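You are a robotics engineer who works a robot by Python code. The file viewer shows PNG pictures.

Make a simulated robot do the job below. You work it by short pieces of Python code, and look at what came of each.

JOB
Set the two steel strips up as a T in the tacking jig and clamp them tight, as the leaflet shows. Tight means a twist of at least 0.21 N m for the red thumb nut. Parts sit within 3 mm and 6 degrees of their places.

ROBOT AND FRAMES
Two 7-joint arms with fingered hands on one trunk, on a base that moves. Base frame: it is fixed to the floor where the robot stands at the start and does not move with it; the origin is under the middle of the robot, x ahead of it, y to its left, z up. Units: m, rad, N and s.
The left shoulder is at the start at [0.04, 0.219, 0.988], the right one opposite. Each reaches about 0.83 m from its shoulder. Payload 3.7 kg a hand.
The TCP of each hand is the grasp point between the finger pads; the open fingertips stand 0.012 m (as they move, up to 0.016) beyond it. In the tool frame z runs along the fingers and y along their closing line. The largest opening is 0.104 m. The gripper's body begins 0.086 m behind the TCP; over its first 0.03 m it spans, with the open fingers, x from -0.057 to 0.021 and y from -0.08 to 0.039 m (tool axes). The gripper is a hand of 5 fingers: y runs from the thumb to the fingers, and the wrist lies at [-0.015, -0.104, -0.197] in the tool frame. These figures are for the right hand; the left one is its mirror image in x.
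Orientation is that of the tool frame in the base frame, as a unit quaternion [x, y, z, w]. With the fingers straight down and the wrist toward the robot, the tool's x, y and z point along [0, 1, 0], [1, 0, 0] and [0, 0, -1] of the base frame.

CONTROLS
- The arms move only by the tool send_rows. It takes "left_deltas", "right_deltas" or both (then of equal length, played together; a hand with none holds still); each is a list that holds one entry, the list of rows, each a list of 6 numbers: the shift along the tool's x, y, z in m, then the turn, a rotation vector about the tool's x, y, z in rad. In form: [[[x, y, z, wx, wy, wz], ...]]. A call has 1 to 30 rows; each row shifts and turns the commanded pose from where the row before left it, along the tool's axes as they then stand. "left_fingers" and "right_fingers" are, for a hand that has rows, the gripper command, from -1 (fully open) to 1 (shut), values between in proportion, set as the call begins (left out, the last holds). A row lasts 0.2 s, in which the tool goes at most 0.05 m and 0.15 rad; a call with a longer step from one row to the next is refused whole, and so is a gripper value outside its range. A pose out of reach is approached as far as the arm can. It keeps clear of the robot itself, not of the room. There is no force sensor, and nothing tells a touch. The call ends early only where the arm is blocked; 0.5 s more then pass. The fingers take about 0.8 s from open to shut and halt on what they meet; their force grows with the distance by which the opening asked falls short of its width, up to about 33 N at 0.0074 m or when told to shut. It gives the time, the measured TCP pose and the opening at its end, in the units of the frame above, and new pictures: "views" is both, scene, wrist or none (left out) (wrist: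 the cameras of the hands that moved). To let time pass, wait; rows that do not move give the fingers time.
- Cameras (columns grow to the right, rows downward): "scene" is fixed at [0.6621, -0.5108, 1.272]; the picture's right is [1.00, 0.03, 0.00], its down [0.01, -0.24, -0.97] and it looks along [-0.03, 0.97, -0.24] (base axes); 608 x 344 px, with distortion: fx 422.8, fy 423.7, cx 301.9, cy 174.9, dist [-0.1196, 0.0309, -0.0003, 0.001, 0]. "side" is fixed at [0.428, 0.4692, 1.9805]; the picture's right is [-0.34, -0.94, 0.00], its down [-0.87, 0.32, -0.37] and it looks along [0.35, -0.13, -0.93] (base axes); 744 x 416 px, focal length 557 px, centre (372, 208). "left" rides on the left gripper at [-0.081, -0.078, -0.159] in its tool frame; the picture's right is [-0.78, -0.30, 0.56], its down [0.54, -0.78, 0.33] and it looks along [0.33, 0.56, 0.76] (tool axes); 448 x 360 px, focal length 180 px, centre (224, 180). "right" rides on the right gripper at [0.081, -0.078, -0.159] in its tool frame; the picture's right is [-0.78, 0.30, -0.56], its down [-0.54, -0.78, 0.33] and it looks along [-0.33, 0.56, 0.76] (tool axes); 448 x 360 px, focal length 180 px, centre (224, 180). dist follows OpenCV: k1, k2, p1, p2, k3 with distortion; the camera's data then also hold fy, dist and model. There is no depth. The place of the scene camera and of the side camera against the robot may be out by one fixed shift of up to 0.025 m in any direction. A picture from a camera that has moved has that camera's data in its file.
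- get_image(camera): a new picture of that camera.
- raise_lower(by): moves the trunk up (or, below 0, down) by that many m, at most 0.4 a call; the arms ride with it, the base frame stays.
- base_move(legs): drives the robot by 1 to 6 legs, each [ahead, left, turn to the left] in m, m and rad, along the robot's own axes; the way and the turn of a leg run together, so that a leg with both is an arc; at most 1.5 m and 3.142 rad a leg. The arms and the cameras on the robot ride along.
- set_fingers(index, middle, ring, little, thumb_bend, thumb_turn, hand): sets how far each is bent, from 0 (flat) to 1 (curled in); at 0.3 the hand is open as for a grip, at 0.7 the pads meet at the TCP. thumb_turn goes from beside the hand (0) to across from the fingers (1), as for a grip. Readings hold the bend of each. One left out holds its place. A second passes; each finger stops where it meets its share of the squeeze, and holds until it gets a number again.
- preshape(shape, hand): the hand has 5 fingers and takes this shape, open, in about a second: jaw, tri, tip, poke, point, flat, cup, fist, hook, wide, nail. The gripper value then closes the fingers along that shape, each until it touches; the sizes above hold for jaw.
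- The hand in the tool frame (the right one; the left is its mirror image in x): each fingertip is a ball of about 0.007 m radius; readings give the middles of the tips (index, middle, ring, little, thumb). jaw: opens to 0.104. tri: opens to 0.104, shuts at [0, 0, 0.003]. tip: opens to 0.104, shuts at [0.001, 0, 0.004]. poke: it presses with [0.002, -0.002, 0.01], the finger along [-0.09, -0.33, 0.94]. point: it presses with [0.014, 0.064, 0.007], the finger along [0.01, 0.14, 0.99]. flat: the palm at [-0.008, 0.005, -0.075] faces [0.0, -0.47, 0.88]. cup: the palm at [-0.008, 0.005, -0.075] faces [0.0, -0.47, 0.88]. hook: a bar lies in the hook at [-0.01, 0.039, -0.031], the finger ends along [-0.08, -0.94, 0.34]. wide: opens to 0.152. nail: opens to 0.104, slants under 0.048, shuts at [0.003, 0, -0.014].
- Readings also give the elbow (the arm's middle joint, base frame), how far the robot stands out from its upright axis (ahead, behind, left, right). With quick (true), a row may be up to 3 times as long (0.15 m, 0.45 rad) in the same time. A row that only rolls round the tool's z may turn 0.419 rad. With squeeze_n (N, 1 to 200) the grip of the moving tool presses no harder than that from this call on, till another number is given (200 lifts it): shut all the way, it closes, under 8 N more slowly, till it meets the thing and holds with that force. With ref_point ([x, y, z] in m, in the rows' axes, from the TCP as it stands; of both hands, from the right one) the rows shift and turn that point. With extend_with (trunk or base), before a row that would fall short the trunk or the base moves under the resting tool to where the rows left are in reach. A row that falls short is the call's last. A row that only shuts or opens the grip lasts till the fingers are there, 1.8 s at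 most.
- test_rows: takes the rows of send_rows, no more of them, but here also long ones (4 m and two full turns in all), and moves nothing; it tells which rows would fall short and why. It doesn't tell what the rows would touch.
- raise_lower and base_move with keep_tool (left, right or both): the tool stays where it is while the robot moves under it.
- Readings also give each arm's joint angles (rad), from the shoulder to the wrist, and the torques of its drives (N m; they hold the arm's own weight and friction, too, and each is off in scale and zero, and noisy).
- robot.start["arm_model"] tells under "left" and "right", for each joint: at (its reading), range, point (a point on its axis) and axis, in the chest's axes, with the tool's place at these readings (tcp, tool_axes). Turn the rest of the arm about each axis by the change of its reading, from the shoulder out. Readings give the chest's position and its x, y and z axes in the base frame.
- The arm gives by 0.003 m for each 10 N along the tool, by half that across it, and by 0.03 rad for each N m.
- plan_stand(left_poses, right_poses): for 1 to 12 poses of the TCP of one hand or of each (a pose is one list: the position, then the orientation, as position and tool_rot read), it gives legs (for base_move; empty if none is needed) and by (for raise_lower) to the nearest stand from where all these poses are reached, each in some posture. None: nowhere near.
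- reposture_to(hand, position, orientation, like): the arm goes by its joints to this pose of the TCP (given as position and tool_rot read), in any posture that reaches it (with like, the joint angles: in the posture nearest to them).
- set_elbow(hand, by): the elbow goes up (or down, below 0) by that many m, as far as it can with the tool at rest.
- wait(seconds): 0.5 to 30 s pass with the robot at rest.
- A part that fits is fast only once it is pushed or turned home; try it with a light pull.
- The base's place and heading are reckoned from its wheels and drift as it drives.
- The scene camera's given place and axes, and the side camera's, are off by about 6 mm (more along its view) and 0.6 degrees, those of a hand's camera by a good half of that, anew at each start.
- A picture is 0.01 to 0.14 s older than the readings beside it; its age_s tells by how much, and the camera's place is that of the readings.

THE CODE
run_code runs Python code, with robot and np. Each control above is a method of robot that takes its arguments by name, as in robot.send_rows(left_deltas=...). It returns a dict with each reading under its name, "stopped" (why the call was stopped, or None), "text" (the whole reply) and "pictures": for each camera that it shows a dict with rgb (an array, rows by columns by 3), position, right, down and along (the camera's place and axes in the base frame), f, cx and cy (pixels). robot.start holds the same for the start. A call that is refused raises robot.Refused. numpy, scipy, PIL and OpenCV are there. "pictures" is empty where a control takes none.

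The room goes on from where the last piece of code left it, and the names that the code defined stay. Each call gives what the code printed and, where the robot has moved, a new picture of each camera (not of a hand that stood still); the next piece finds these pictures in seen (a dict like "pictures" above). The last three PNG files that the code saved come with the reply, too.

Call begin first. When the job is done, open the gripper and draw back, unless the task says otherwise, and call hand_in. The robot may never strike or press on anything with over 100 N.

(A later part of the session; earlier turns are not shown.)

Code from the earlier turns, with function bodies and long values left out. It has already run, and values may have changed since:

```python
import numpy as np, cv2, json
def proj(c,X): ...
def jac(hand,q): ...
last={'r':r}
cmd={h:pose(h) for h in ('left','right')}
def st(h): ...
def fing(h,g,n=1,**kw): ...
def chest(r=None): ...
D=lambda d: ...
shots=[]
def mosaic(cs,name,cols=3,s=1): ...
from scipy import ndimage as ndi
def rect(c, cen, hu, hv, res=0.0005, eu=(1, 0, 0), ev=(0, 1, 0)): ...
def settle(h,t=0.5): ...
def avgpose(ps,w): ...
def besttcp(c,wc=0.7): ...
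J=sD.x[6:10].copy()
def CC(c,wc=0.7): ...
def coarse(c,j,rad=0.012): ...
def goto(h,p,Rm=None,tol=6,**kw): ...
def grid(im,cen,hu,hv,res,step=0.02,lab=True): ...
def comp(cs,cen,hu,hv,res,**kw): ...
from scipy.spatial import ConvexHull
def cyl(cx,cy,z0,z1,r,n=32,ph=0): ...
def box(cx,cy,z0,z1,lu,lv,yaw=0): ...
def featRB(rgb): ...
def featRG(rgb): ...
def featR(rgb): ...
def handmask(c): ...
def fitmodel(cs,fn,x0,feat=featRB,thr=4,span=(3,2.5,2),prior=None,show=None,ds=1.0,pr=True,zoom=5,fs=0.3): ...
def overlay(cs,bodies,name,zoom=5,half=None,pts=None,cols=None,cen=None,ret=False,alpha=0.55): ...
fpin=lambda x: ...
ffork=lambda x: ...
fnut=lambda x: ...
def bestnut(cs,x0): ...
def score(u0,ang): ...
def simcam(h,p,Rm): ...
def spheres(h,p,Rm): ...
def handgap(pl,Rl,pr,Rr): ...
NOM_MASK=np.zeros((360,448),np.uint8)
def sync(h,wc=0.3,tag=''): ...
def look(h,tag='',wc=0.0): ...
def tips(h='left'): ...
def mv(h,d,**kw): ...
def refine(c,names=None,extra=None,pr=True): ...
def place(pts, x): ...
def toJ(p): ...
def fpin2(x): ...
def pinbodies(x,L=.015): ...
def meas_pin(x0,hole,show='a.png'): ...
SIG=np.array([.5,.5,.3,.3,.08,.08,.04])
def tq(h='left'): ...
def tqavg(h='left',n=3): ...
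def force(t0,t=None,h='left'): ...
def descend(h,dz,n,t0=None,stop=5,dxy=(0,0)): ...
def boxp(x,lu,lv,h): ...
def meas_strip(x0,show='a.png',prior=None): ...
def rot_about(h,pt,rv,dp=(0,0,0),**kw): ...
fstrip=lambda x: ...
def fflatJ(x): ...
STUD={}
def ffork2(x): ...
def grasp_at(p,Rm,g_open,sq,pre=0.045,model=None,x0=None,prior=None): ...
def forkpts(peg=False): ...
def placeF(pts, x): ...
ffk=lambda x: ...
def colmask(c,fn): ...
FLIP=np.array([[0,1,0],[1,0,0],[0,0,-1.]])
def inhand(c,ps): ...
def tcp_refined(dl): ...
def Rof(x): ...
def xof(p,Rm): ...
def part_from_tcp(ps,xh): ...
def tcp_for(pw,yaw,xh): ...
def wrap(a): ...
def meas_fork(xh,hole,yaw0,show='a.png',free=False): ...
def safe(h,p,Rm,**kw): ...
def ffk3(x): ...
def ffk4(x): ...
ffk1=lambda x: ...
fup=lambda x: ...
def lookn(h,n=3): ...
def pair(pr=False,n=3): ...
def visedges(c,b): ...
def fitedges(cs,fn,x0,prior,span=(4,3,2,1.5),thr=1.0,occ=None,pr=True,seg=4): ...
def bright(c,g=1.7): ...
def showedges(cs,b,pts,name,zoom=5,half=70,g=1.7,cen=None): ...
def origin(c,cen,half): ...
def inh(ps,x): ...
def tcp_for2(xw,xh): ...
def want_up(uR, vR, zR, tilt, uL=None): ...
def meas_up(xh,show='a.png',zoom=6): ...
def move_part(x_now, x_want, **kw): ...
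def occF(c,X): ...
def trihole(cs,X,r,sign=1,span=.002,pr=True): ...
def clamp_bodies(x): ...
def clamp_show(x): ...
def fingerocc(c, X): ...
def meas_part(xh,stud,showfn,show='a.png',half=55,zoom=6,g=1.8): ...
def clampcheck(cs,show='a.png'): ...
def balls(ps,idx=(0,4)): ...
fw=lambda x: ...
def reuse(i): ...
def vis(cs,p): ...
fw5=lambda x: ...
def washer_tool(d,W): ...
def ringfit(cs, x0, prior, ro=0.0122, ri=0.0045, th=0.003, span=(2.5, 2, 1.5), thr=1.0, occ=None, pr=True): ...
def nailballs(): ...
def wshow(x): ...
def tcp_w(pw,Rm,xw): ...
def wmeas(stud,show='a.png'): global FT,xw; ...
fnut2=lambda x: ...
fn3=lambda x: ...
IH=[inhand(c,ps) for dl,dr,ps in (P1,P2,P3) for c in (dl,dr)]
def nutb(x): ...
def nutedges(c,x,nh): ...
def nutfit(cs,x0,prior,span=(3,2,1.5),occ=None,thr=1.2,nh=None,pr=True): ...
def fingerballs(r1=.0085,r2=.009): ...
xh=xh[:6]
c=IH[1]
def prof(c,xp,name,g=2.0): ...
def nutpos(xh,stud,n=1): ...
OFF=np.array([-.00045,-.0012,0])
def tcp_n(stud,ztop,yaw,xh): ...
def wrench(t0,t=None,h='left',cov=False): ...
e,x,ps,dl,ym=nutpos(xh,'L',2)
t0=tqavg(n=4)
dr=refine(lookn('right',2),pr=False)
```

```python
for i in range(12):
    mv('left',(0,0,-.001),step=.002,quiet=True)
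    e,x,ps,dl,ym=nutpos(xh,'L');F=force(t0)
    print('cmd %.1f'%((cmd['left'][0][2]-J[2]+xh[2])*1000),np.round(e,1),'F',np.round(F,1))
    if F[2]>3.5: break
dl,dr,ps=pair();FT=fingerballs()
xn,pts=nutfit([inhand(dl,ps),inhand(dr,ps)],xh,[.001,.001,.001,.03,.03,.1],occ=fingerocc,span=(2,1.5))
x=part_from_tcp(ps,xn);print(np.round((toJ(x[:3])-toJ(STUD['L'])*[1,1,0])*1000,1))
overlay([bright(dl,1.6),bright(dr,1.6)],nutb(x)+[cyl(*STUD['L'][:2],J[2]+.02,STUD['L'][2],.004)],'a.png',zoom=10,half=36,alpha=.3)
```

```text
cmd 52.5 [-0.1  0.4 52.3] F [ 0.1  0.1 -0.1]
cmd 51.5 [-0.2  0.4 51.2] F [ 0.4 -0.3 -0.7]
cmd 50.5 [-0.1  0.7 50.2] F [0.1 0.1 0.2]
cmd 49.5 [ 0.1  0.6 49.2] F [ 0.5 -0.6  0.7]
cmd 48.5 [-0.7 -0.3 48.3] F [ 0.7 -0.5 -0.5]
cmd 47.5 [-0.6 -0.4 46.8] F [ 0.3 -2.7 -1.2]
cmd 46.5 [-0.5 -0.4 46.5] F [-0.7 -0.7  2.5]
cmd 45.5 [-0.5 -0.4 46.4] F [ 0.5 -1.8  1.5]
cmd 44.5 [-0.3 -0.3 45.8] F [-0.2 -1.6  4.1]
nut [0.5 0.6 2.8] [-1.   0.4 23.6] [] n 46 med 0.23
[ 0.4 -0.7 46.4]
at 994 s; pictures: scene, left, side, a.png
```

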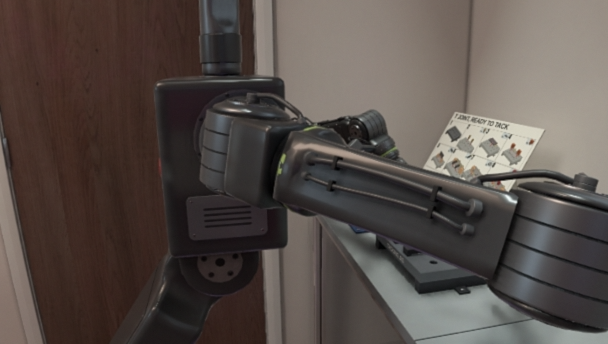

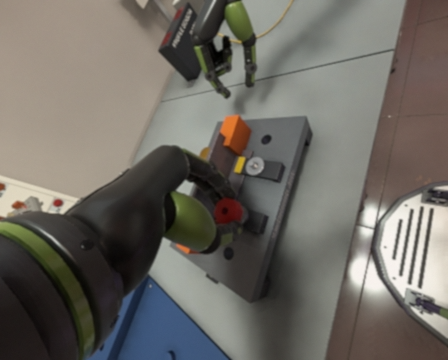

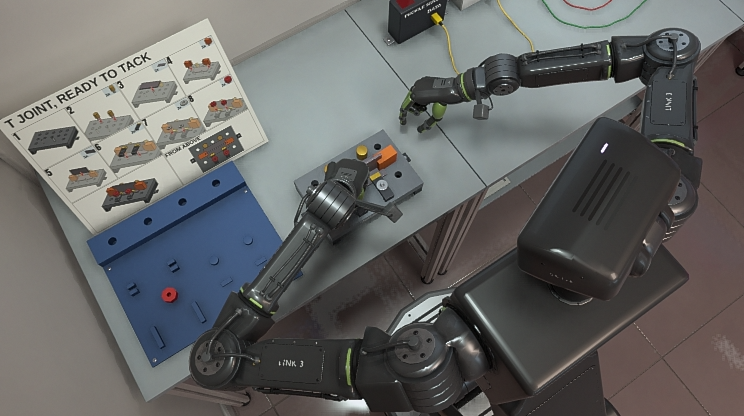

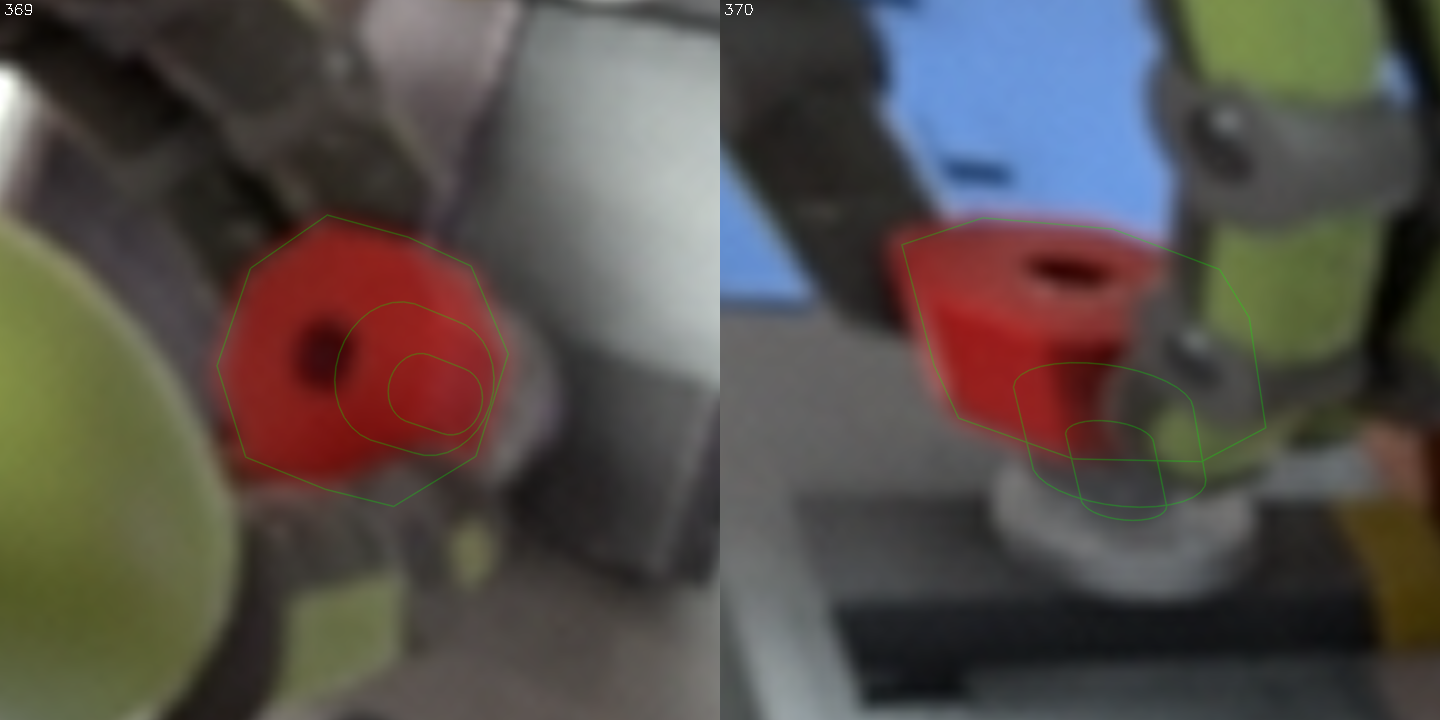

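```python
TQ0={-55:[12.3,2.5,6.73,1.85,-0.11,0.87,-0.14],-75:[12.66,2.93,6.87,1.75,0.13,0.9,-0.06],-95:[13.6,2.3,6.93,1.9,0.45,0.74,-0.08],-115:[14.78,1.6,7.25,2.12,0.62,0.55,-0.07],-135:[15.34,1.58,7.02,1.87,0.72,0.35,-0.04]}
TQ0[-45]=t0
for yaw,zt in ((-55,.0447),(-75,.0446),(-95,.0445),(-115,.0444),(-135,.0443)):
    goto('left',tcp_n('L',zt,yaw,xh),D(yaw),step=.003,astep=.1,quiet=True)
    e,x,ps,dl,ym=nutpos(xh,'L');t=tqavg(n=2)
    xn,pts=nutfit([inhand(dl,ps)],xh,[.001,.001,.0005,.02,.02,.2],occ=fingerocc,span=(2,1.5),pr=False)
    print(yaw,np.round(e,1),'yaw',round(ym,1),'W',np.round(wrench(np.array(TQ0[yaw]),t),2),'inhand',np.round(xn[:3]*1000,1),round(np.degrees(xn[5]),1))
tips()
dl,dr,ps=pair();x=part_from_tcp(ps,xn)
overlay([bright(dl,1.6),bright(dr,1.6)],nutb(x)+[cyl(*STUD['L'][:2],J[2]+.02,STUD['L'][2],.004)],'a.png',zoom=10,half=36,alpha=.3)
```

```text
-55 [-0.1 -0.2 45.6] yaw -55.0 W [ 0.82 -0.94  3.25  0.08  0.19 -0.09] inhand [0.6 0.7 2.2] 26.9
-75 [-0.7 -0.1 45.6] yaw -74.9 W [-0.05  0.22  3.11 -0.11  0.04  0.05] inhand [0.7 1.  2.3] 23.1
-95 [-0.5  0.1 45.6] yaw -94.9 W [-1.73 -0.12  2.66 -0.01  0.01  0.02] inhand [0.6 0.7 2.3] 23.6
-115 [-0.3  0.5 45.7] yaw -115.0 W [-1.69 -0.58  3.23 -0.01 -0.07  0.06] inhand [0.6 0.4 2.1] 25.7
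-135 [-0.3  0.6 45.4] yaw -134.9 W [-2.49  1.57  3.   -0.16 -0.01  0.16] inhand [0.7 0.9 2.1] 23.8
 tips i,m,t [[-9.5, 15.6, 3.7], [9.1, 17.5, 4.8], [-0.3, -19.1, 3.0]] w 0.0213 bend [0.63, 0.62, 1.0, 1.0, 0.61, 1.0]
at 1007 s; pictures: scene, left, side, a.png
```

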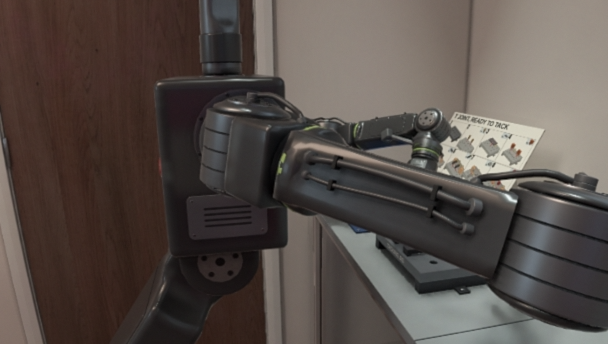

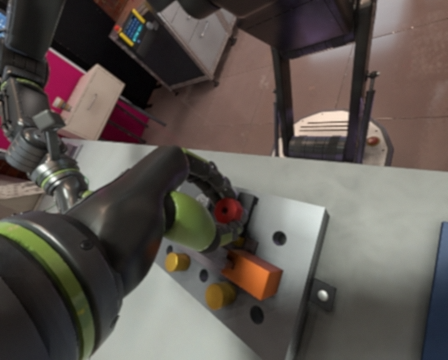

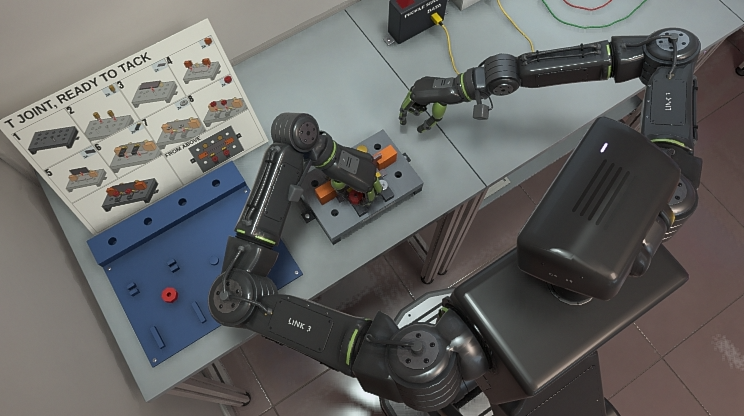

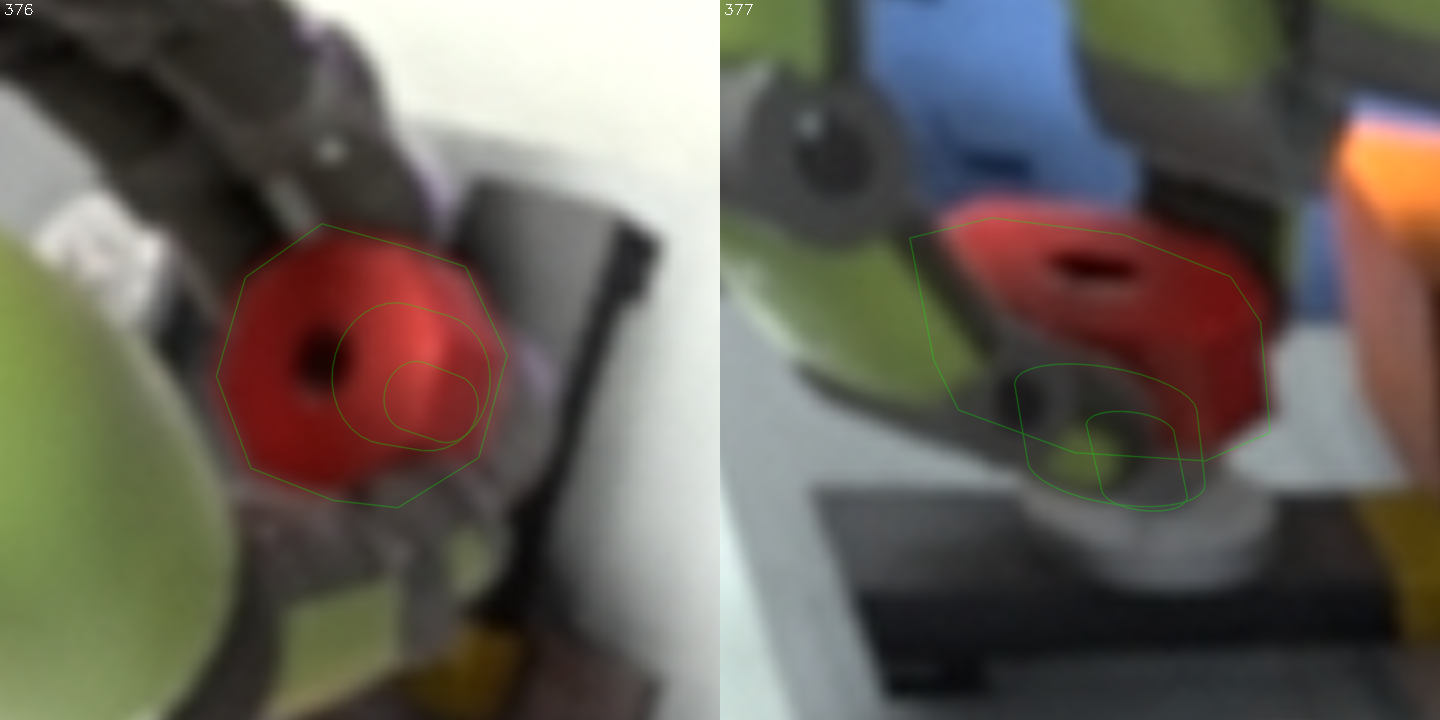

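```python
for zt in (.0458,.0473,.0485):
    goto('left',tcp_n('L',zt,-135,xh),D(-135),step=.002,quiet=True)
    e,x,ps,dl,ym=nutpos(xh,'L');t=tqavg(n=2)
    print(zt,np.round(e,1),'W',np.round(wrench(np.array(TQ0[-135]),t),2))
    if wrench(np.array(TQ0[-135]),t)[2]<-3: break
```

```text
0.0458 [-0.2  0.4 45.6] W [-2.36  2.39  1.41 -0.1   0.06  0.13]
0.0473 [-0.3  0.5 46.1] W [-2.33  1.47 -1.79 -0.17 -0.01  0.14]
0.0485 [-0.6  0.3 46.3] W [-1.69  2.45 -5.43 -0.14  0.    0.1 ]
at 1013 s; pictures: scene, side
```

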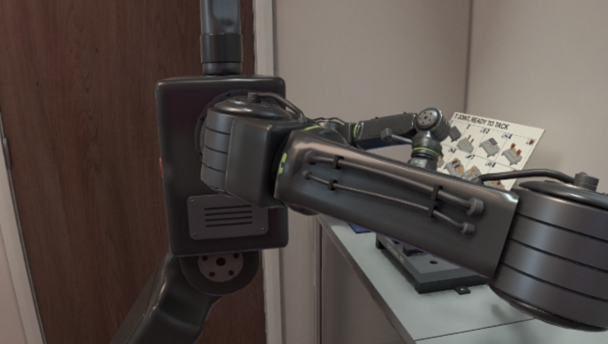

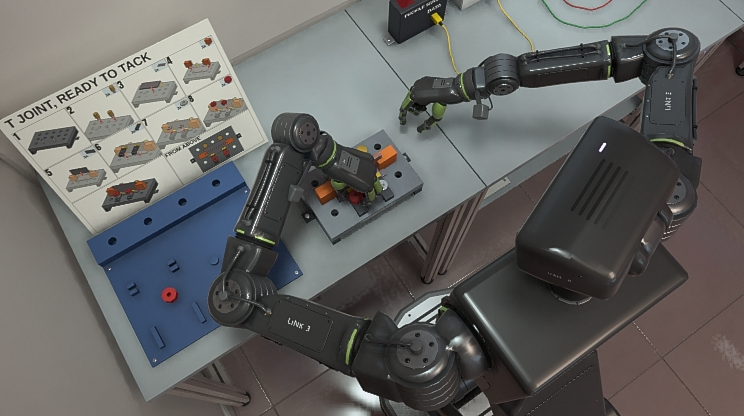

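```python
XN={'L':np.r_[STUD['L'][:2],J[2]+.046,0,0,0.]}
XH=np.array([0.0002,0.0005,.0022,0,0,np.radians(23)])
Y0,Y1=-55,-137
def nut_world(stud,dl,dr,ps,pr=True):
    # pose of the nut on its stud, from both cameras (fingers masked by their model)
    global FT
    FT=fingerballs();I=[inhand(dl,ps),inhand(dr,ps)];best=None
    for ph in np.radians([0,11,22.5,34]):
        x0=inh(ps,XN[stud]);x0[3:5]=0;x0[5]=ph
        x,pts=nutfit(I,x0,[.0007,.0007,.0015,.01,.01,.2],occ=fingerocc,span=(2.5,1.5),pr=False)
        if best is None or nutfit.cost<best[0]: best=(nutfit.cost,x)
    xi=best[1];xw_=part_from_tcp(ps,xi);return xi,xw_
def stroke(stud,sq=8,zt=None,show=None,gopen=.25,y0=None,y1=None,dz=.0003):
    y0=Y0 if y0 is None else y0;y1=Y1 if y1 is None else y1
    z=(XN[stud][2]-J[2]) if zt is None else zt
    fing('left',gopen,n=3)
    goto('left',tcp_n(stud,z,y0,XH),D(y0),step=.003,quiet=True)
    dl,dr,ps=pair(n=2);xi,xw_=nut_world(stud,dl,dr,ps);XN[stud][2]=xw_[2]
    s='open: nut %s ph %.0f (world %.0f)'%(np.round((toJ(xw_[:3])-toJ(STUD[stud])*[1,1,0])*1000,1),np.degrees(xi[5])%45,np.degrees(xw_[5])%45)
    if show: overlay([bright(dl,1.6),bright(dr,1.6)],nutb(xw_),show,zoom=10,half=36,alpha=.3)
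    tb=tqavg(n=2)
    fing('left',1,squeeze_n=sq);ta=tqavg(n=2);w0=last['r']['left_grip_width']
    goto('left',tcp_n(stud,z-dz,y1,XH),D(y1),step=.003,astep=.12,quiet=True,tol=9)
    e,x,ps,dl,ym=nutpos(XH,stud);t=tqavg(n=2);XN[stud][2]-=dz
    xn,pts=nutfit([inhand(dl,ps)],XH,[.001,.001,.0005,.02,.02,.3],occ=fingerocc,span=(2.5,1.5),pr=False)
    W=wrench(np.array(TQE[stud]),t)
    print(s,'| grip F',np.round(force(tb,ta),1),'w %.1f'%(w0*1000),'| end',np.round(e,1),'yaw %.1f ph %.0f w %.1f'%(ym,np.degrees(xn[5]),last['r']['left_grip_width']*1000),'W',np.round(W,2))
    return W
goto('left',tcp_n('L',.0458,-137,XH),D(-137),step=.002,quiet=True)
fing('left',.25,n=4);tips();TQE={'L':tqavg(n=4)}
stroke('L',show='a.png');stroke('L');stroke('L',show='b.png')
```

```text
tips i,m,t [[-9.0, 25.5, 4.3], [9.6, 25.8, 4.1], [-0.5, -27.5, 2.8]] w 0.0386 bend [0.55, 0.55, 0.95, 0.96, 0.55, 1.0]
open: nut [ 0.7 -1.2 46.3] ph 33 (world 23) | grip F [ 0.9 -0.5  0.7] w 19.3 | end [-0.1 -0.5 45.9] yaw -137.3 ph 26 w 19.9 W [-2.68 -0.72 -0.8   0.01  0.12 -0.01]
open: nut [ 0.3 -0.7 45.8] ph 1 (world 36) | grip F [-0.3  0.4 -0.5] w 21.2 | end [ 0.6 -0.9 45.7] yaw -136.7 ph 16 w 21.6 W [-0.75 -0.85 -1.07  0.03  0.03  0.  ]
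open: nut [ 0.2 -0.5 45.5] ph 41 (world 31) | grip F [-0.  -0.8  0.2] w 18.3 | end [-0.4 -0.6 46.5] yaw -137.2 ph 18 w 18.2 W [-1.6  -1.94 -0.32  0.06  0.1  -0.06]
at 1054 s; pictures: scene, side, a.png, b.png
```

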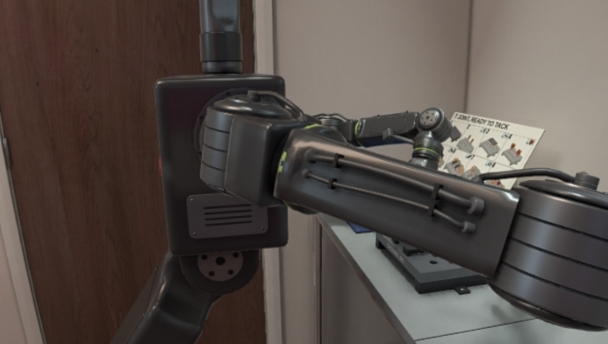

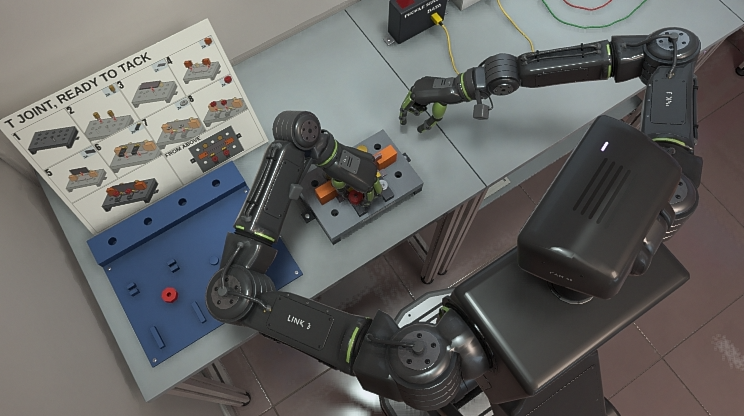

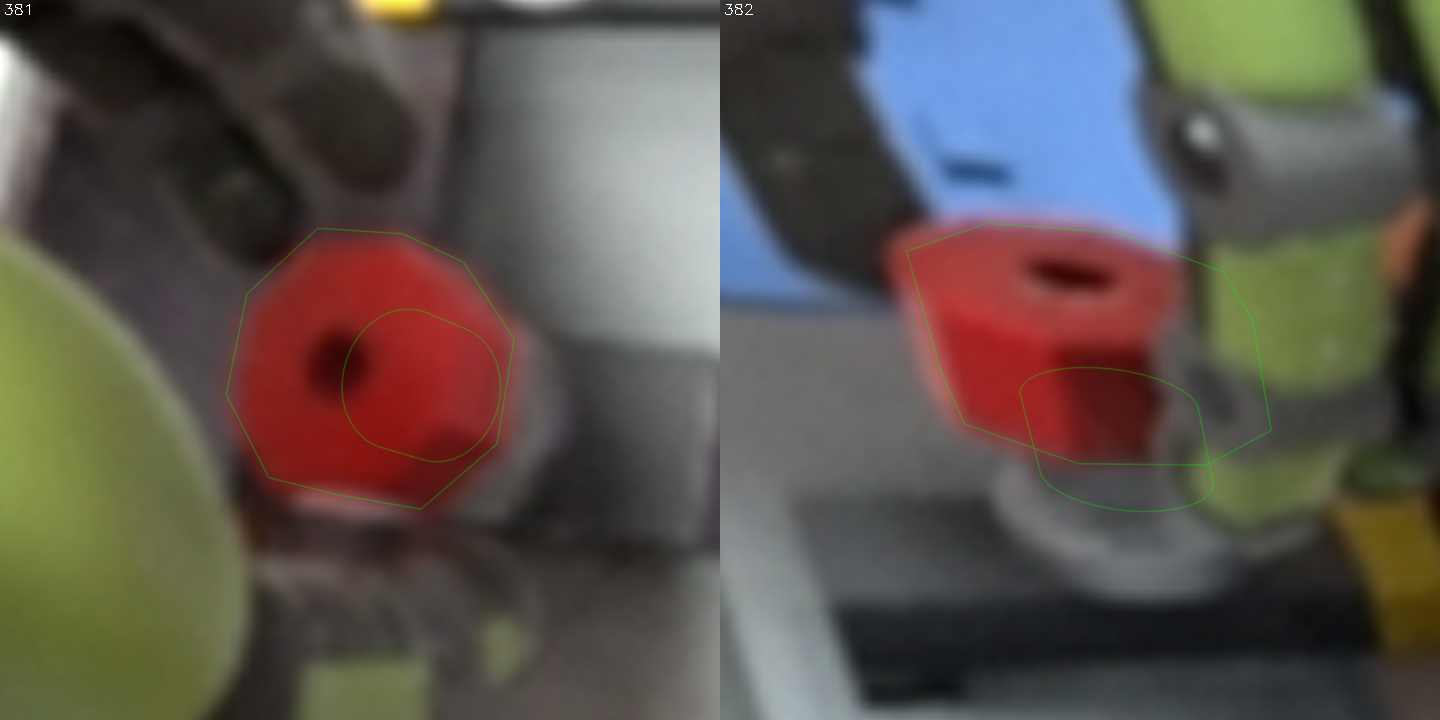

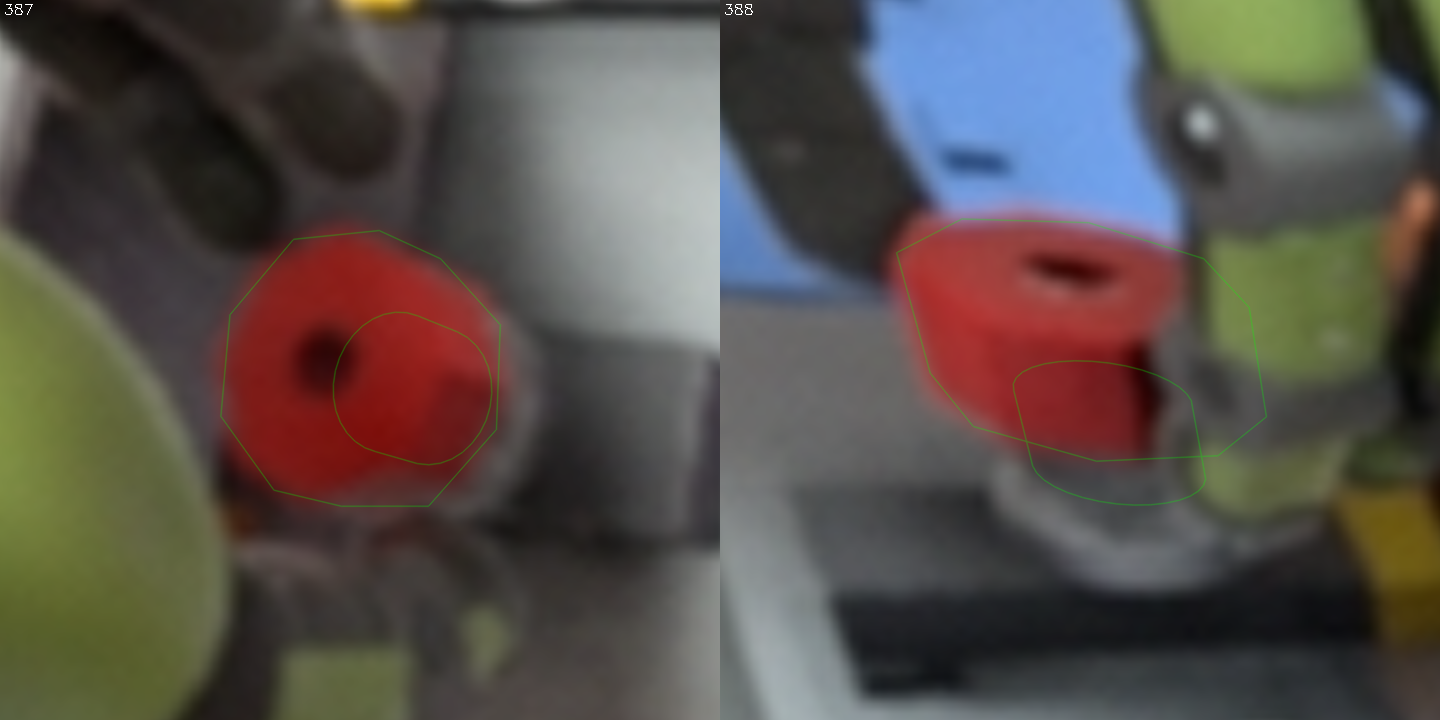

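```python
from scipy.optimize import minimize
def redness(c):
    f=c.get('rgbf',c['rgb']).astype(np.float32);return (f[...,0]-f[...,1])/(f[...,0]+f[...,1]+10)
def nutscore(cs,F,x,occ=None,nh=.0135):
    b=placeF(cyl(0,0,-nh,0,.0152,8,0),x);tot=0
    for c,f in zip(cs,F):
        p=proj(c,b);vs=ConvexHull(p).vertices;A=p[vs];B=p[np.roll(vs,-1)];L_=np.linalg.norm(B-A,axis=1);e=(B-A)/L_[:,None];nr=np.c_[e[:,1],-e[:,0]]
        tt=(np.arange(6)+.5)/6;q=A[:,None]+tt[None,:,None]*(B-A)[:,None];w=np.repeat(L_[:,None]/6,6,1)
        m=c.get('nmask')
        if m is not None: w=w*(1-ndi.map_coordinates(m,[q[...,1],q[...,0]],order=1))
        qi=q-nr[:,None]*1.0;qo=q+nr[:,None]*1.0
        g=ndi.map_coordinates(f,[qi[...,1],qi[...,0]],order=1)-ndi.map_coordinates(f,[qo[...,1],qo[...,0]],order=1)
        tot+=(w*np.clip(g,0,None)**2).sum()
    return tot
def fmask(c,X0):
    m=np.zeros((360,448),np.uint8);d0=(X0-c['position'])@c['along']
    for b,r in FT:
        d=(b-c['position'])@c['along']
        if np.linalg.norm(b-c['position'])<np.linalg.norm(X0-c['position'])-.003:
            q=proj(c,b)[0];cv2.circle(m,(int(round(q[0])),int(round(q[1]))),int(round(r*180/d)),1,-1)
    return cv2.GaussianBlur(m.astype(np.float32),(0,0),.7)
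def nutpose(I,x0,sig=(.0015,.0015,.002)):
    global FT
    FT=fingerballs();F=[redness(c) for c in I]
    for c in I: c['nmask']=fmask(c,x0[:3]-[0,0,.006])
    out=[]
    for ph in np.radians([3,14,25,36]):
        f=lambda v:-nutscore(I,F,np.r_[x0[:3]+v[:3]*.001,x0[3:5],ph+v[3]*.1])*np.exp(-.05*((v[:3]*.001/sig)**2).sum())
        r=minimize(f,np.zeros(4),method='Nelder-Mead',options=dict(initial_simplex=np.vstack([np.zeros(4),np.eye(4)*.7]),xatol=.03,fatol=1e-3,maxfev=160))
        out.append((r.fun,np.r_[x0[:3]+r.x[:3]*.001,x0[3:5],(ph+r.x[3]*.1)%(np.pi/4)]))
    out.sort(key=lambda a:a[0]);return out[0][1],[(round(-a,2),round(np.degrees(b[5]))) for a,b in out]
import time as _t
for a,b in ((381,382),(384,385),(387,388)):
    dl=refine(reuse(a),pr=False);dr=refine(CC(shots[b],0.0)|{'mask':NOM_MASK},pr=False);ps=tcp_refined(dl)
    t_=_t.time();I=[inhand(dl,ps),inhand(dr,ps)];x,o=nutpose(I,inh(ps,np.r_[STUD['L'][:2],J[2]+.046,0,0,0]));xw_=part_from_tcp(ps,x)
    print(np.round((toJ(xw_[:3])-toJ(STUD['L'])*[1,1,0])*1000,1),round(np.degrees(xw_[5])%45),o,round(_t.time()-t_,1))
overlay([bright(dl,1.6),bright(dr,1.6)],nutb(xw_),'a.png',zoom=10,half=36,alpha=.3)
```

```text
[ 0.7 -0.7 46.2] 19 [(np.float64(7.09), 29), (np.float64(7.09), 29), (np.float64(7.09), 29), (np.float64(6.44), 11)] 0.2
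[ 0.1 -0.6 45.9] 44 [(np.float64(6.8), 9), (np.float64(6.8), 9), (np.float64(6.8), 8), (np.float64(6.68), 40)] 0.2
[ 0.3 -0.5 45.6] 4 [(np.float64(7.6), 15), (np.float64(7.6), 15), (np.float64(7.6), 15), (np.float64(7.59), 15)] 0.2
at 1054 s; pictures: a.png
```

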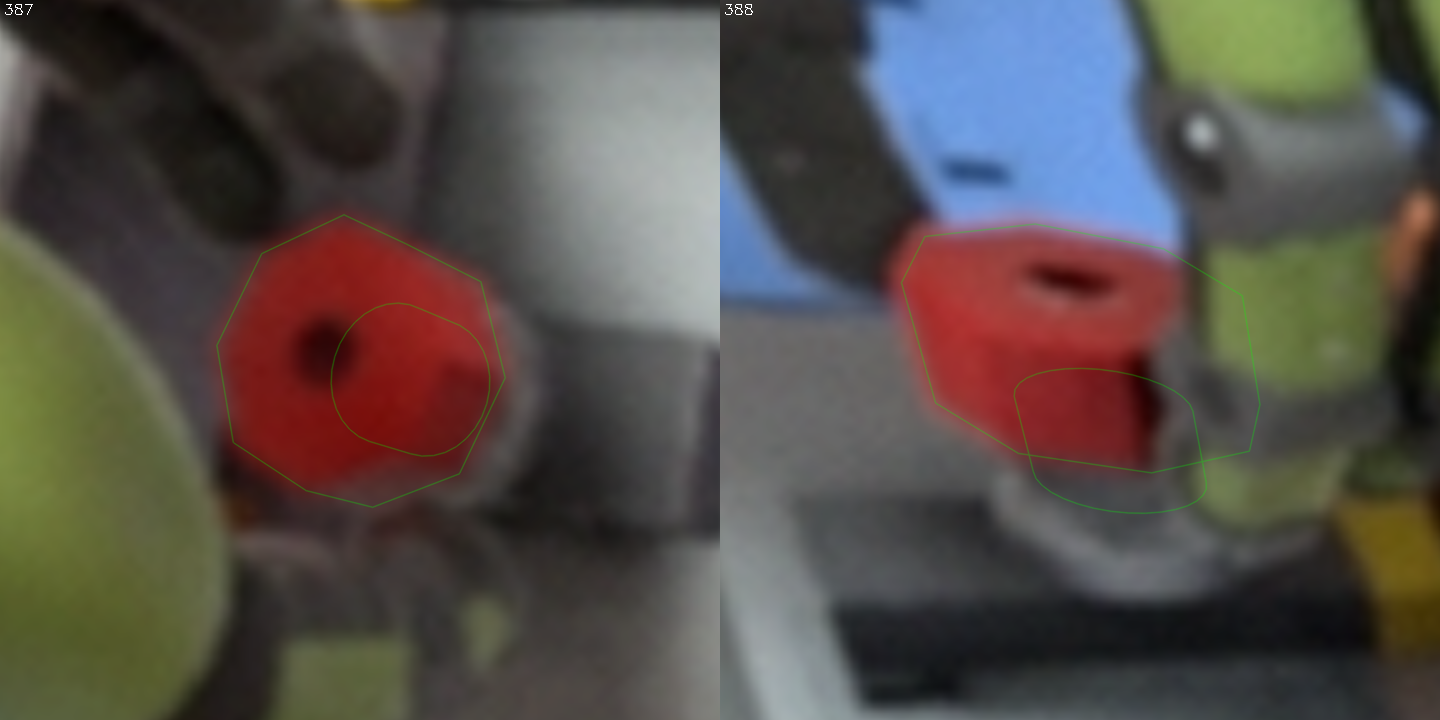

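```python
LOG=[]
def stroke(stud,sq=8,show=None,gopen=.25,y0=None,y1=None,dz=.0003,zoff=0):
    y0=Y0 if y0 is None else y0;y1=Y1 if y1 is None else y1
    z=XN[stud][2]-J[2]+zoff
    fing('left',gopen,n=3)
    goto('left',tcp_n(stud,z,y0,XH),D(y0),step=.003,quiet=True)
    dl,dr,ps=pair(n=2)
    xi,o=nutpose([inhand(dl,ps),inhand(dr,ps)],inh(ps,np.r_[XN[stud][:3],0,0,0]));xw_=part_from_tcp(ps,xi)
    XN[stud][2]=.5*XN[stud][2]+.5*xw_[2]
    s='nut %s ph %.0f (world %.0f)'%(np.round((toJ(xw_[:3])-toJ(STUD[stud])*[1,1,0])*1000,1),np.degrees(xi[5])%45,np.degrees(xw_[5])%45)
    if show: overlay([bright(dl,1.6),bright(dr,1.6)],nutb(xw_),show,zoom=10,half=36,alpha=.3)
    tb=tqavg(n=1)
    fing('left',1,squeeze_n=sq);ta=tqavg(n=1);w0=last['r']['left_grip_width']
    dl=lookn('left',1);x1,o=nutpose([inhand(dl,dl['best'])],xi,sig=(.0015,.0015,.0005))
    goto('left',tcp_n(stud,z-dz,y1,XH),D(y1),step=.003,astep=.12,quiet=True,tol=9)
    e,x,ps,dl,ym=nutpos(XH,stud);t=tqavg(n=2);XN[stud][2]-=dz
    x2,o=nutpose([inhand(dl,ps)],x1,sig=(.0015,.0015,.0005))
    W=wrench(np.array(TQE[stud]),t);slip=(np.degrees(x2[5]-x1[5])+10)%45-10
    print(s,'| F',np.round(force(tb,ta),1),'w %.1f ph %.0f'%(w0*1000,np.degrees(x1[5])),'| end',np.round(e,1),'yaw %.1f slip %.0f w %.1f'%(ym,slip,last['r']['left_grip_width']*1000),'W',np.round(W,2))
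    LOG.append((stud,xw_,W,t,slip));return W,slip
for i in range(6):
    W,slip=stroke('L',show='a.png' if i==5 else None)
    if W[5]>.15 or slip>14: break
```

```text
nut [ 0.2 -0.3 45.4] ph 26 (world 16) | F [-1.7  0.1 -0.1] w 21.1 ph 37 | end [ 0.2 -0.5 46. ] yaw -137.1 slip 34 w 21.7 W [-2.62  0.97 -1.44 -0.03  0.02  0.05]
at 1066 s; pictures: scene, left, side
```

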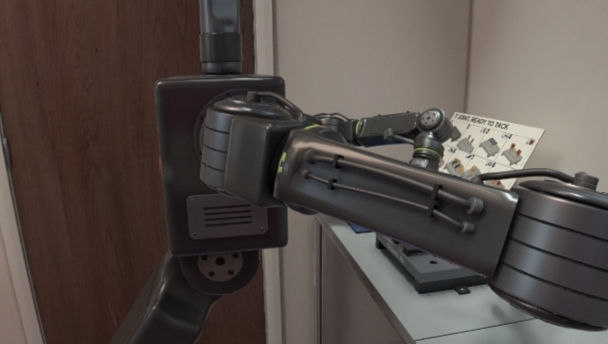

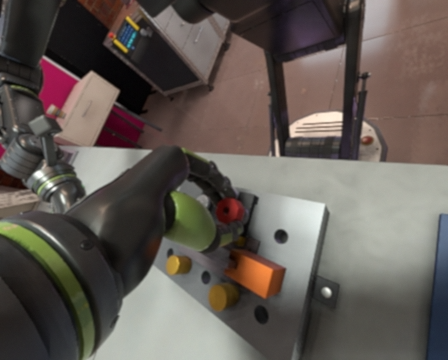

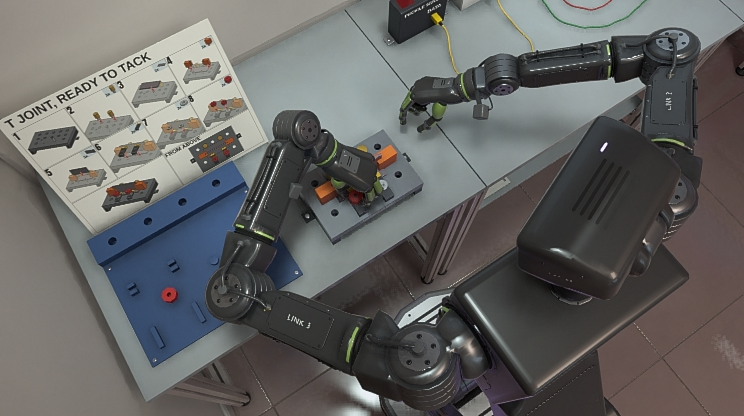

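```python
for i in range(6):
    W,slip=stroke('L',show='a.png' if i==5 else None)
    if W[5]>.15: break
```

```text
nut [ 0.4 -0.8 45.1] ph 30 (world 20) | F [-1.  -1.  -1.1] w 20.3 ph 35 | end [-0.8 -0.  46. ] yaw -137.0 slip -6 w 20.5 W [-2.74  2.54 -0.71 -0.04 -0.1   0.1 ]
nut [-0.1 -0.9 45.1] ph 44 (world 34) | F [-0.3  0.3 -0.1] w 23.8 ph 2 | end [ 0.2 -0.6 46.2] yaw -137.0 slip 4 w 23.1 W [-1.21 -2.04 -3.58  0.01 -0.01  0.03]
nut [ 0.4 -0.6 44.5] ph 12 (world 2) | F [-0.1 -0.2 -0.1] w 21.0 ph 5 | end [ 0.1 -0.8 45.8] yaw -136.7 slip 13 w 20.5 W [-3.66  0.48 -3.54 -0.03 -0.08  0.05]
nut [ 0.4 -0.4 44.4] ph 20 (world 10) | F [-0.9 -0.  -0.7] w 22.5 ph 8 | end [-0.8 -0.2 45.5] yaw -137.2 slip 20 w 23.0 W [-3.28  2.47 -2.95 -0.01 -0.03  0.05]
nut [ 0.4 -0.3 44.1] ph 28 (world 18) | F [-0.2 -0.9 -1. ] w 19.8 ph 28 | end [-1.1 -0.1 46.2] yaw -137.3 slip 5 w 19.1 W [-3.6   2.84 -0.69 -0.05 -0.14  0.1 ]
nut [ 0.5 -1.2 43.8] ph 35 (world 25) | F [-1.6 -0.3 -0.8] w 19.9 ph 39 | end [-0.8 -0.  45.9] yaw -137.1 slip 17 w 19.6 W [-4.2   2.03 -1.83 -0.04 -0.12  0.1 ]
at 1138 s; pictures: scene, side, a.png
```

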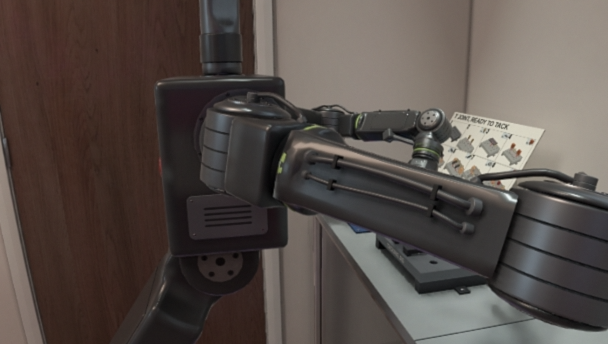

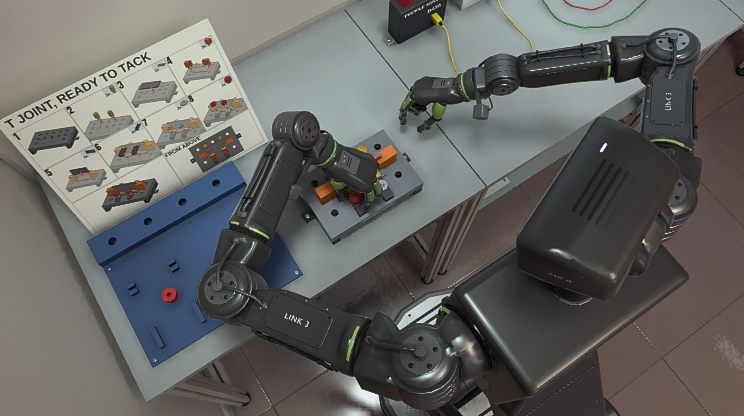

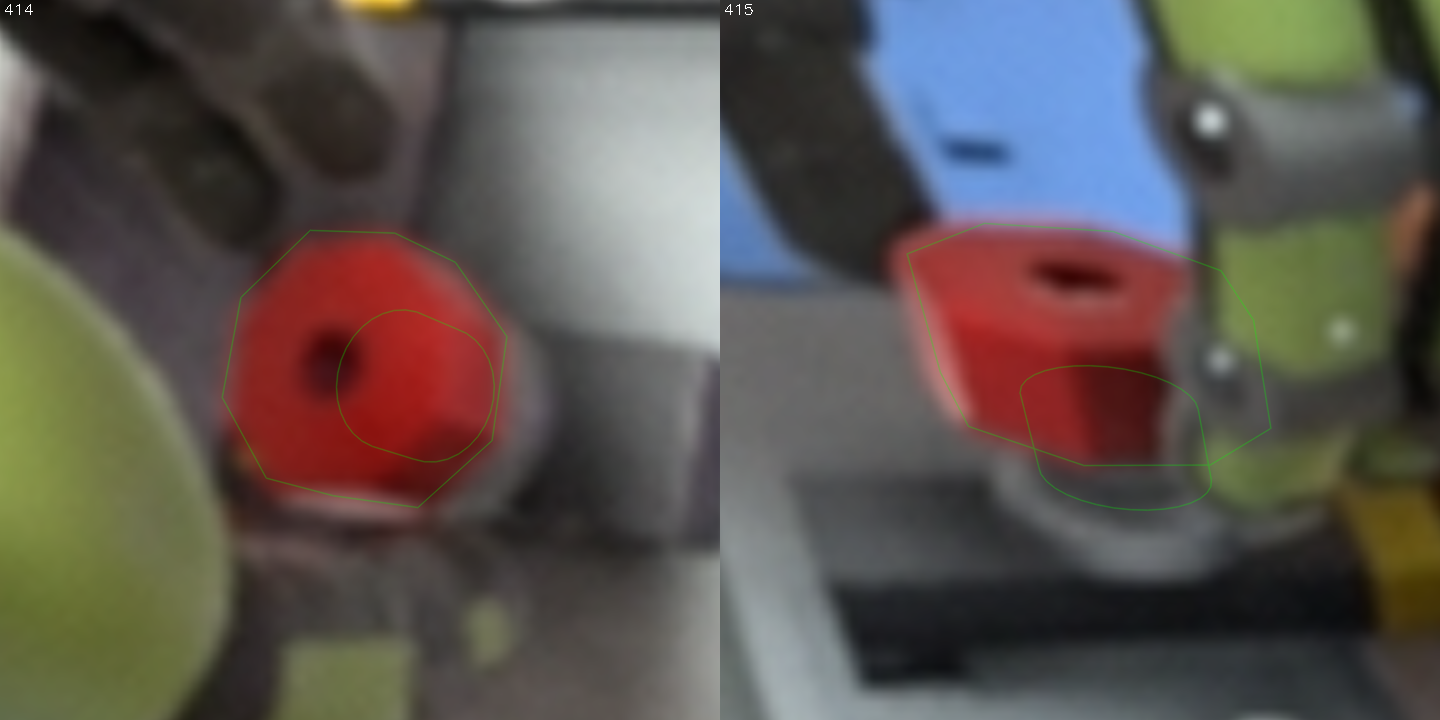

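```python
st('left');print(chest()[0])
XH=np.array([0.0,0.0005,.0030,0,0,np.radians(23)])
def stroke(stud,sq=8,show=None,gopen=.25,y0=None,y1=None,dz=.0003,nav=2):
    global OFF
    y0=Y0 if y0 is None else y0;y1=Y1 if y1 is None else y1
    z=XN[stud][2]-J[2]
    goto('left',tcp_n(stud,z,y0,XH),D(y0),step=.003,quiet=True,left_fingers=gopen)
    dl,dr,ps=pair(n=2)
    xi,o=nutpose([inhand(dl,ps),inhand(dr,ps)],inh(ps,np.r_[XN[stud][:3],0,0,0]));xw_=part_from_tcp(ps,xi)
    XN[stud][2]=.5*XN[stud][2]+.5*xw_[2];z=XN[stud][2]-J[2]
    err=ps[0]-(np.r_[STUD[stud][:2],XN[stud][2]]-(D(y0)@FLIP)@XH[:3]);OFF=OFF-err*np.array([.6,.6,.8])
    s='nut %s world ph %.0f tcperr %s'%(np.round((toJ(xw_[:3])-toJ(STUD[stud])*[1,1,0])*1000,1),np.degrees(xw_[5])%45,np.round(err*1000,1))
    if show: overlay([bright(dl,1.6),bright(dr,1.6)],nutb(xw_),show,zoom=10,half=36,alpha=.3)
    goto('left',tcp_n(stud,z,y0,XH),D(y0),step=.003,quiet=True)
    fing('left',1,squeeze_n=sq);w0=last['r']['left_grip_width']
    goto('left',tcp_n(stud,z-dz,y1,XH),D(y1),step=.003,astep=.12,quiet=True,tol=9)
    e,x,ps,dl,ym=nutpos(XH,stud);t=tqavg(n=nav);XN[stud][2]-=dz;w1=last['r']['left_grip_width']
    fing('left',gopen,n=3);tb=tqavg(n=nav)
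    W=wrench(tb,t)
    print(s,'| w %.1f %.1f'%(w0*1000,w1*1000),'| end',np.round(e,1),'yaw %.1f'%ym,'W',np.round(W,2),'dt567',np.round((t-tb)[4:],2))
    LOG.append((stud,xw_,W,t,tb));return W
fing('left',.25,n=3)
for i in range(4):
    W=stroke('L',show='a.png')
    if W[5]>.15: break
```

```text
left p [0.9262 0.1498 0.9475] err mm [-2.1  2.4  1.7] deg [-0.3   0.17 -0.16] w 0.0196 elb [0.82 0.43 1.12] q [ 1.3   0.65 -1.32  1.63  2.   -1.57 -1.42]
[0.5312 0.0385 1.189 ]
nut [ 0.5 -0.6 43.4] world ph 39 tcperr [-0.7 -1.3  2.2] | w 21.6 21.2 | end [ 1.  -0.6 43.4] yaw -136.9 W [-0.56  0.28 -3.23 -0.02  0.07  0.02] dt567 [ 0.2   0.14 -0.04]
nut [ 0.4 -0.8 43.4] world ph 3 tcperr [1.  0.2 0.6] | w 21.6 21.2 | end [-0.6 -0.7 43.1] yaw -136.7 W [-1.47  0.48 -2.9   0.01 -0.02  0.03] dt567 [ 0.14  0.26 -0.05]
nut [ 0.3 -0.4 42.8] world ph 14 tcperr [ 0.4 -0.2  0.5] | w 22.8 22.4 | end [-0.2  0.4 42.7] yaw -136.8 W [-2.03  0.52 -3.16 -0.01 -0.03  0.03] dt567 [ 0.08  0.31 -0.05]
nut [ 0.6 -0.9 42.4] world ph 21 tcperr [-0.2  0.2  1.4] | w 22.0 21.6 | end [-0.4  0.1 41.3] yaw -136.9 W [-0.76  0.76 -0.53  0.    0.02  0.02] dt567 [ 0.01  0.23 -0.06]
at 1191 s; pictures: scene, left, side, a.png
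```

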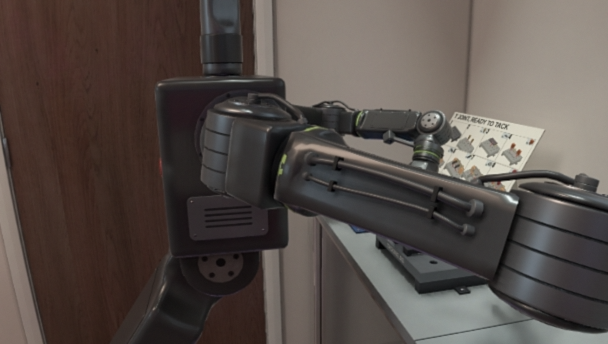

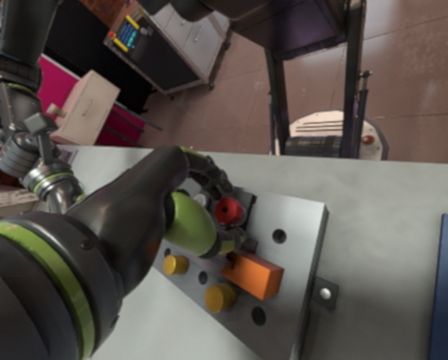

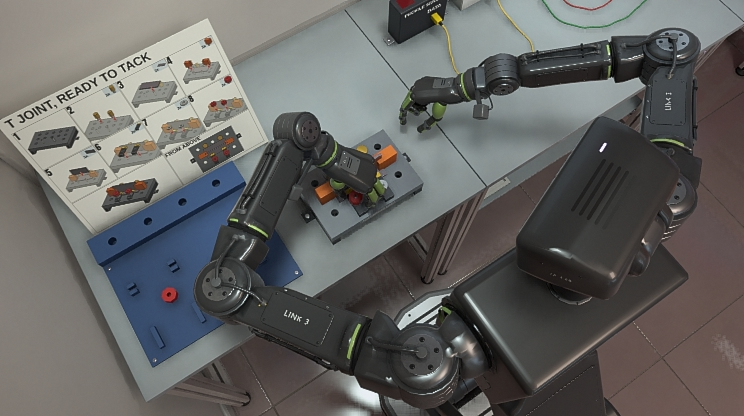

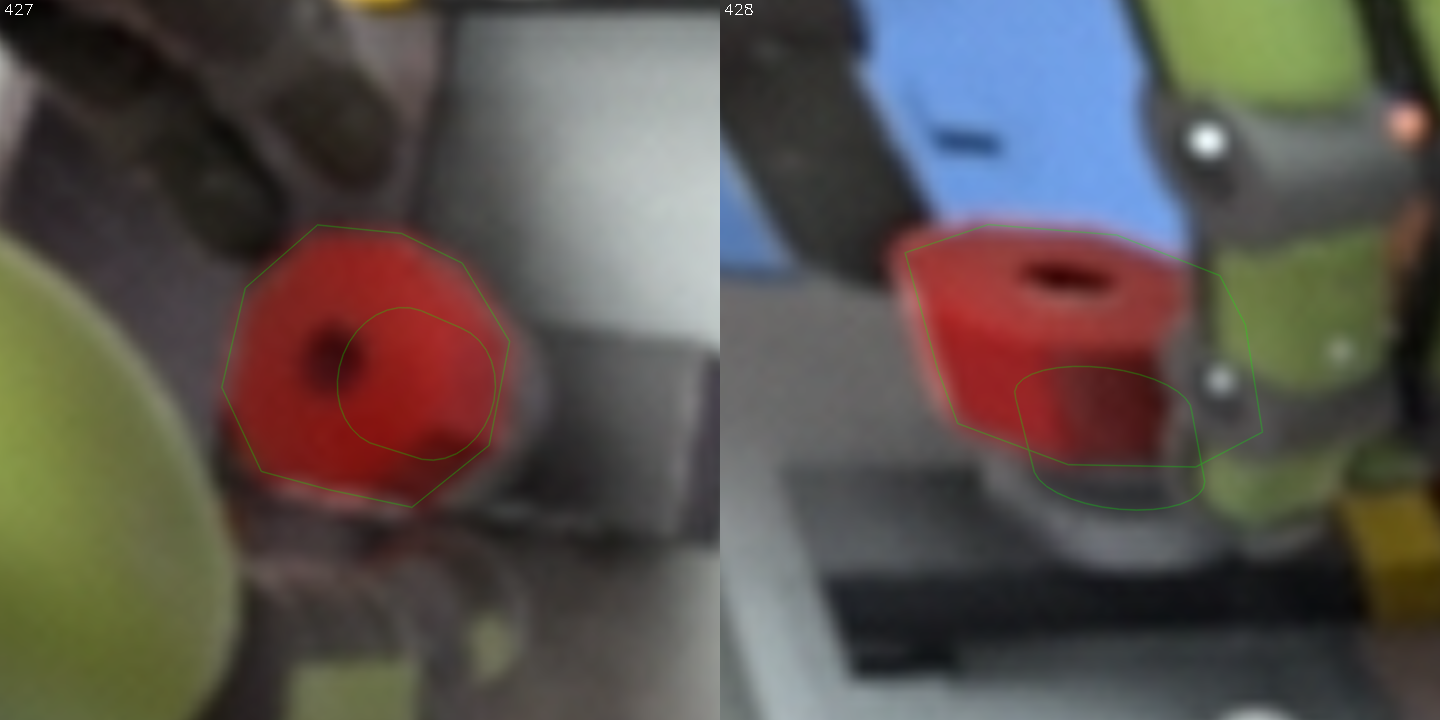

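```python
for i in range(6):
    W=stroke('L',show='a.png')
    if W[5]>.08: break
```

```text
nut [ 0.4 -1.1 42.3] world ph 32 tcperr [ 0.8 -0.2 -1. ] | w 24.5 22.5 | end [-1.   0.1 42.7] yaw -136.8 W [-1.65 -2.   -0.96  0.03  0.03 -0.06] dt567 [-0.4  -0.08  0.01]
nut [ 0.4 -0.8 42.2] world ph 1 tcperr [-0.7 -0.2  1.5] | w 21.7 22.5 | end [-0.1 -0.6 41.4] yaw -137.0 W [-1.22 -2.69 -1.81  0.11  0.09 -0.08] dt567 [-0.32 -0.16  0.  ]
nut [ 0.2 -0.6 41.7] world ph 12 tcperr [-0.  -0.5 -0.6] | w 24.8 22.1 | end [-1.   0.6 41.5] yaw -136.9 W [-1.95  1.02 -0.04  0.04 -0.    0.1 ] dt567 [-0.17  0.4  -0.18]
at 1227 s; pictures: scene, side, a.png
```

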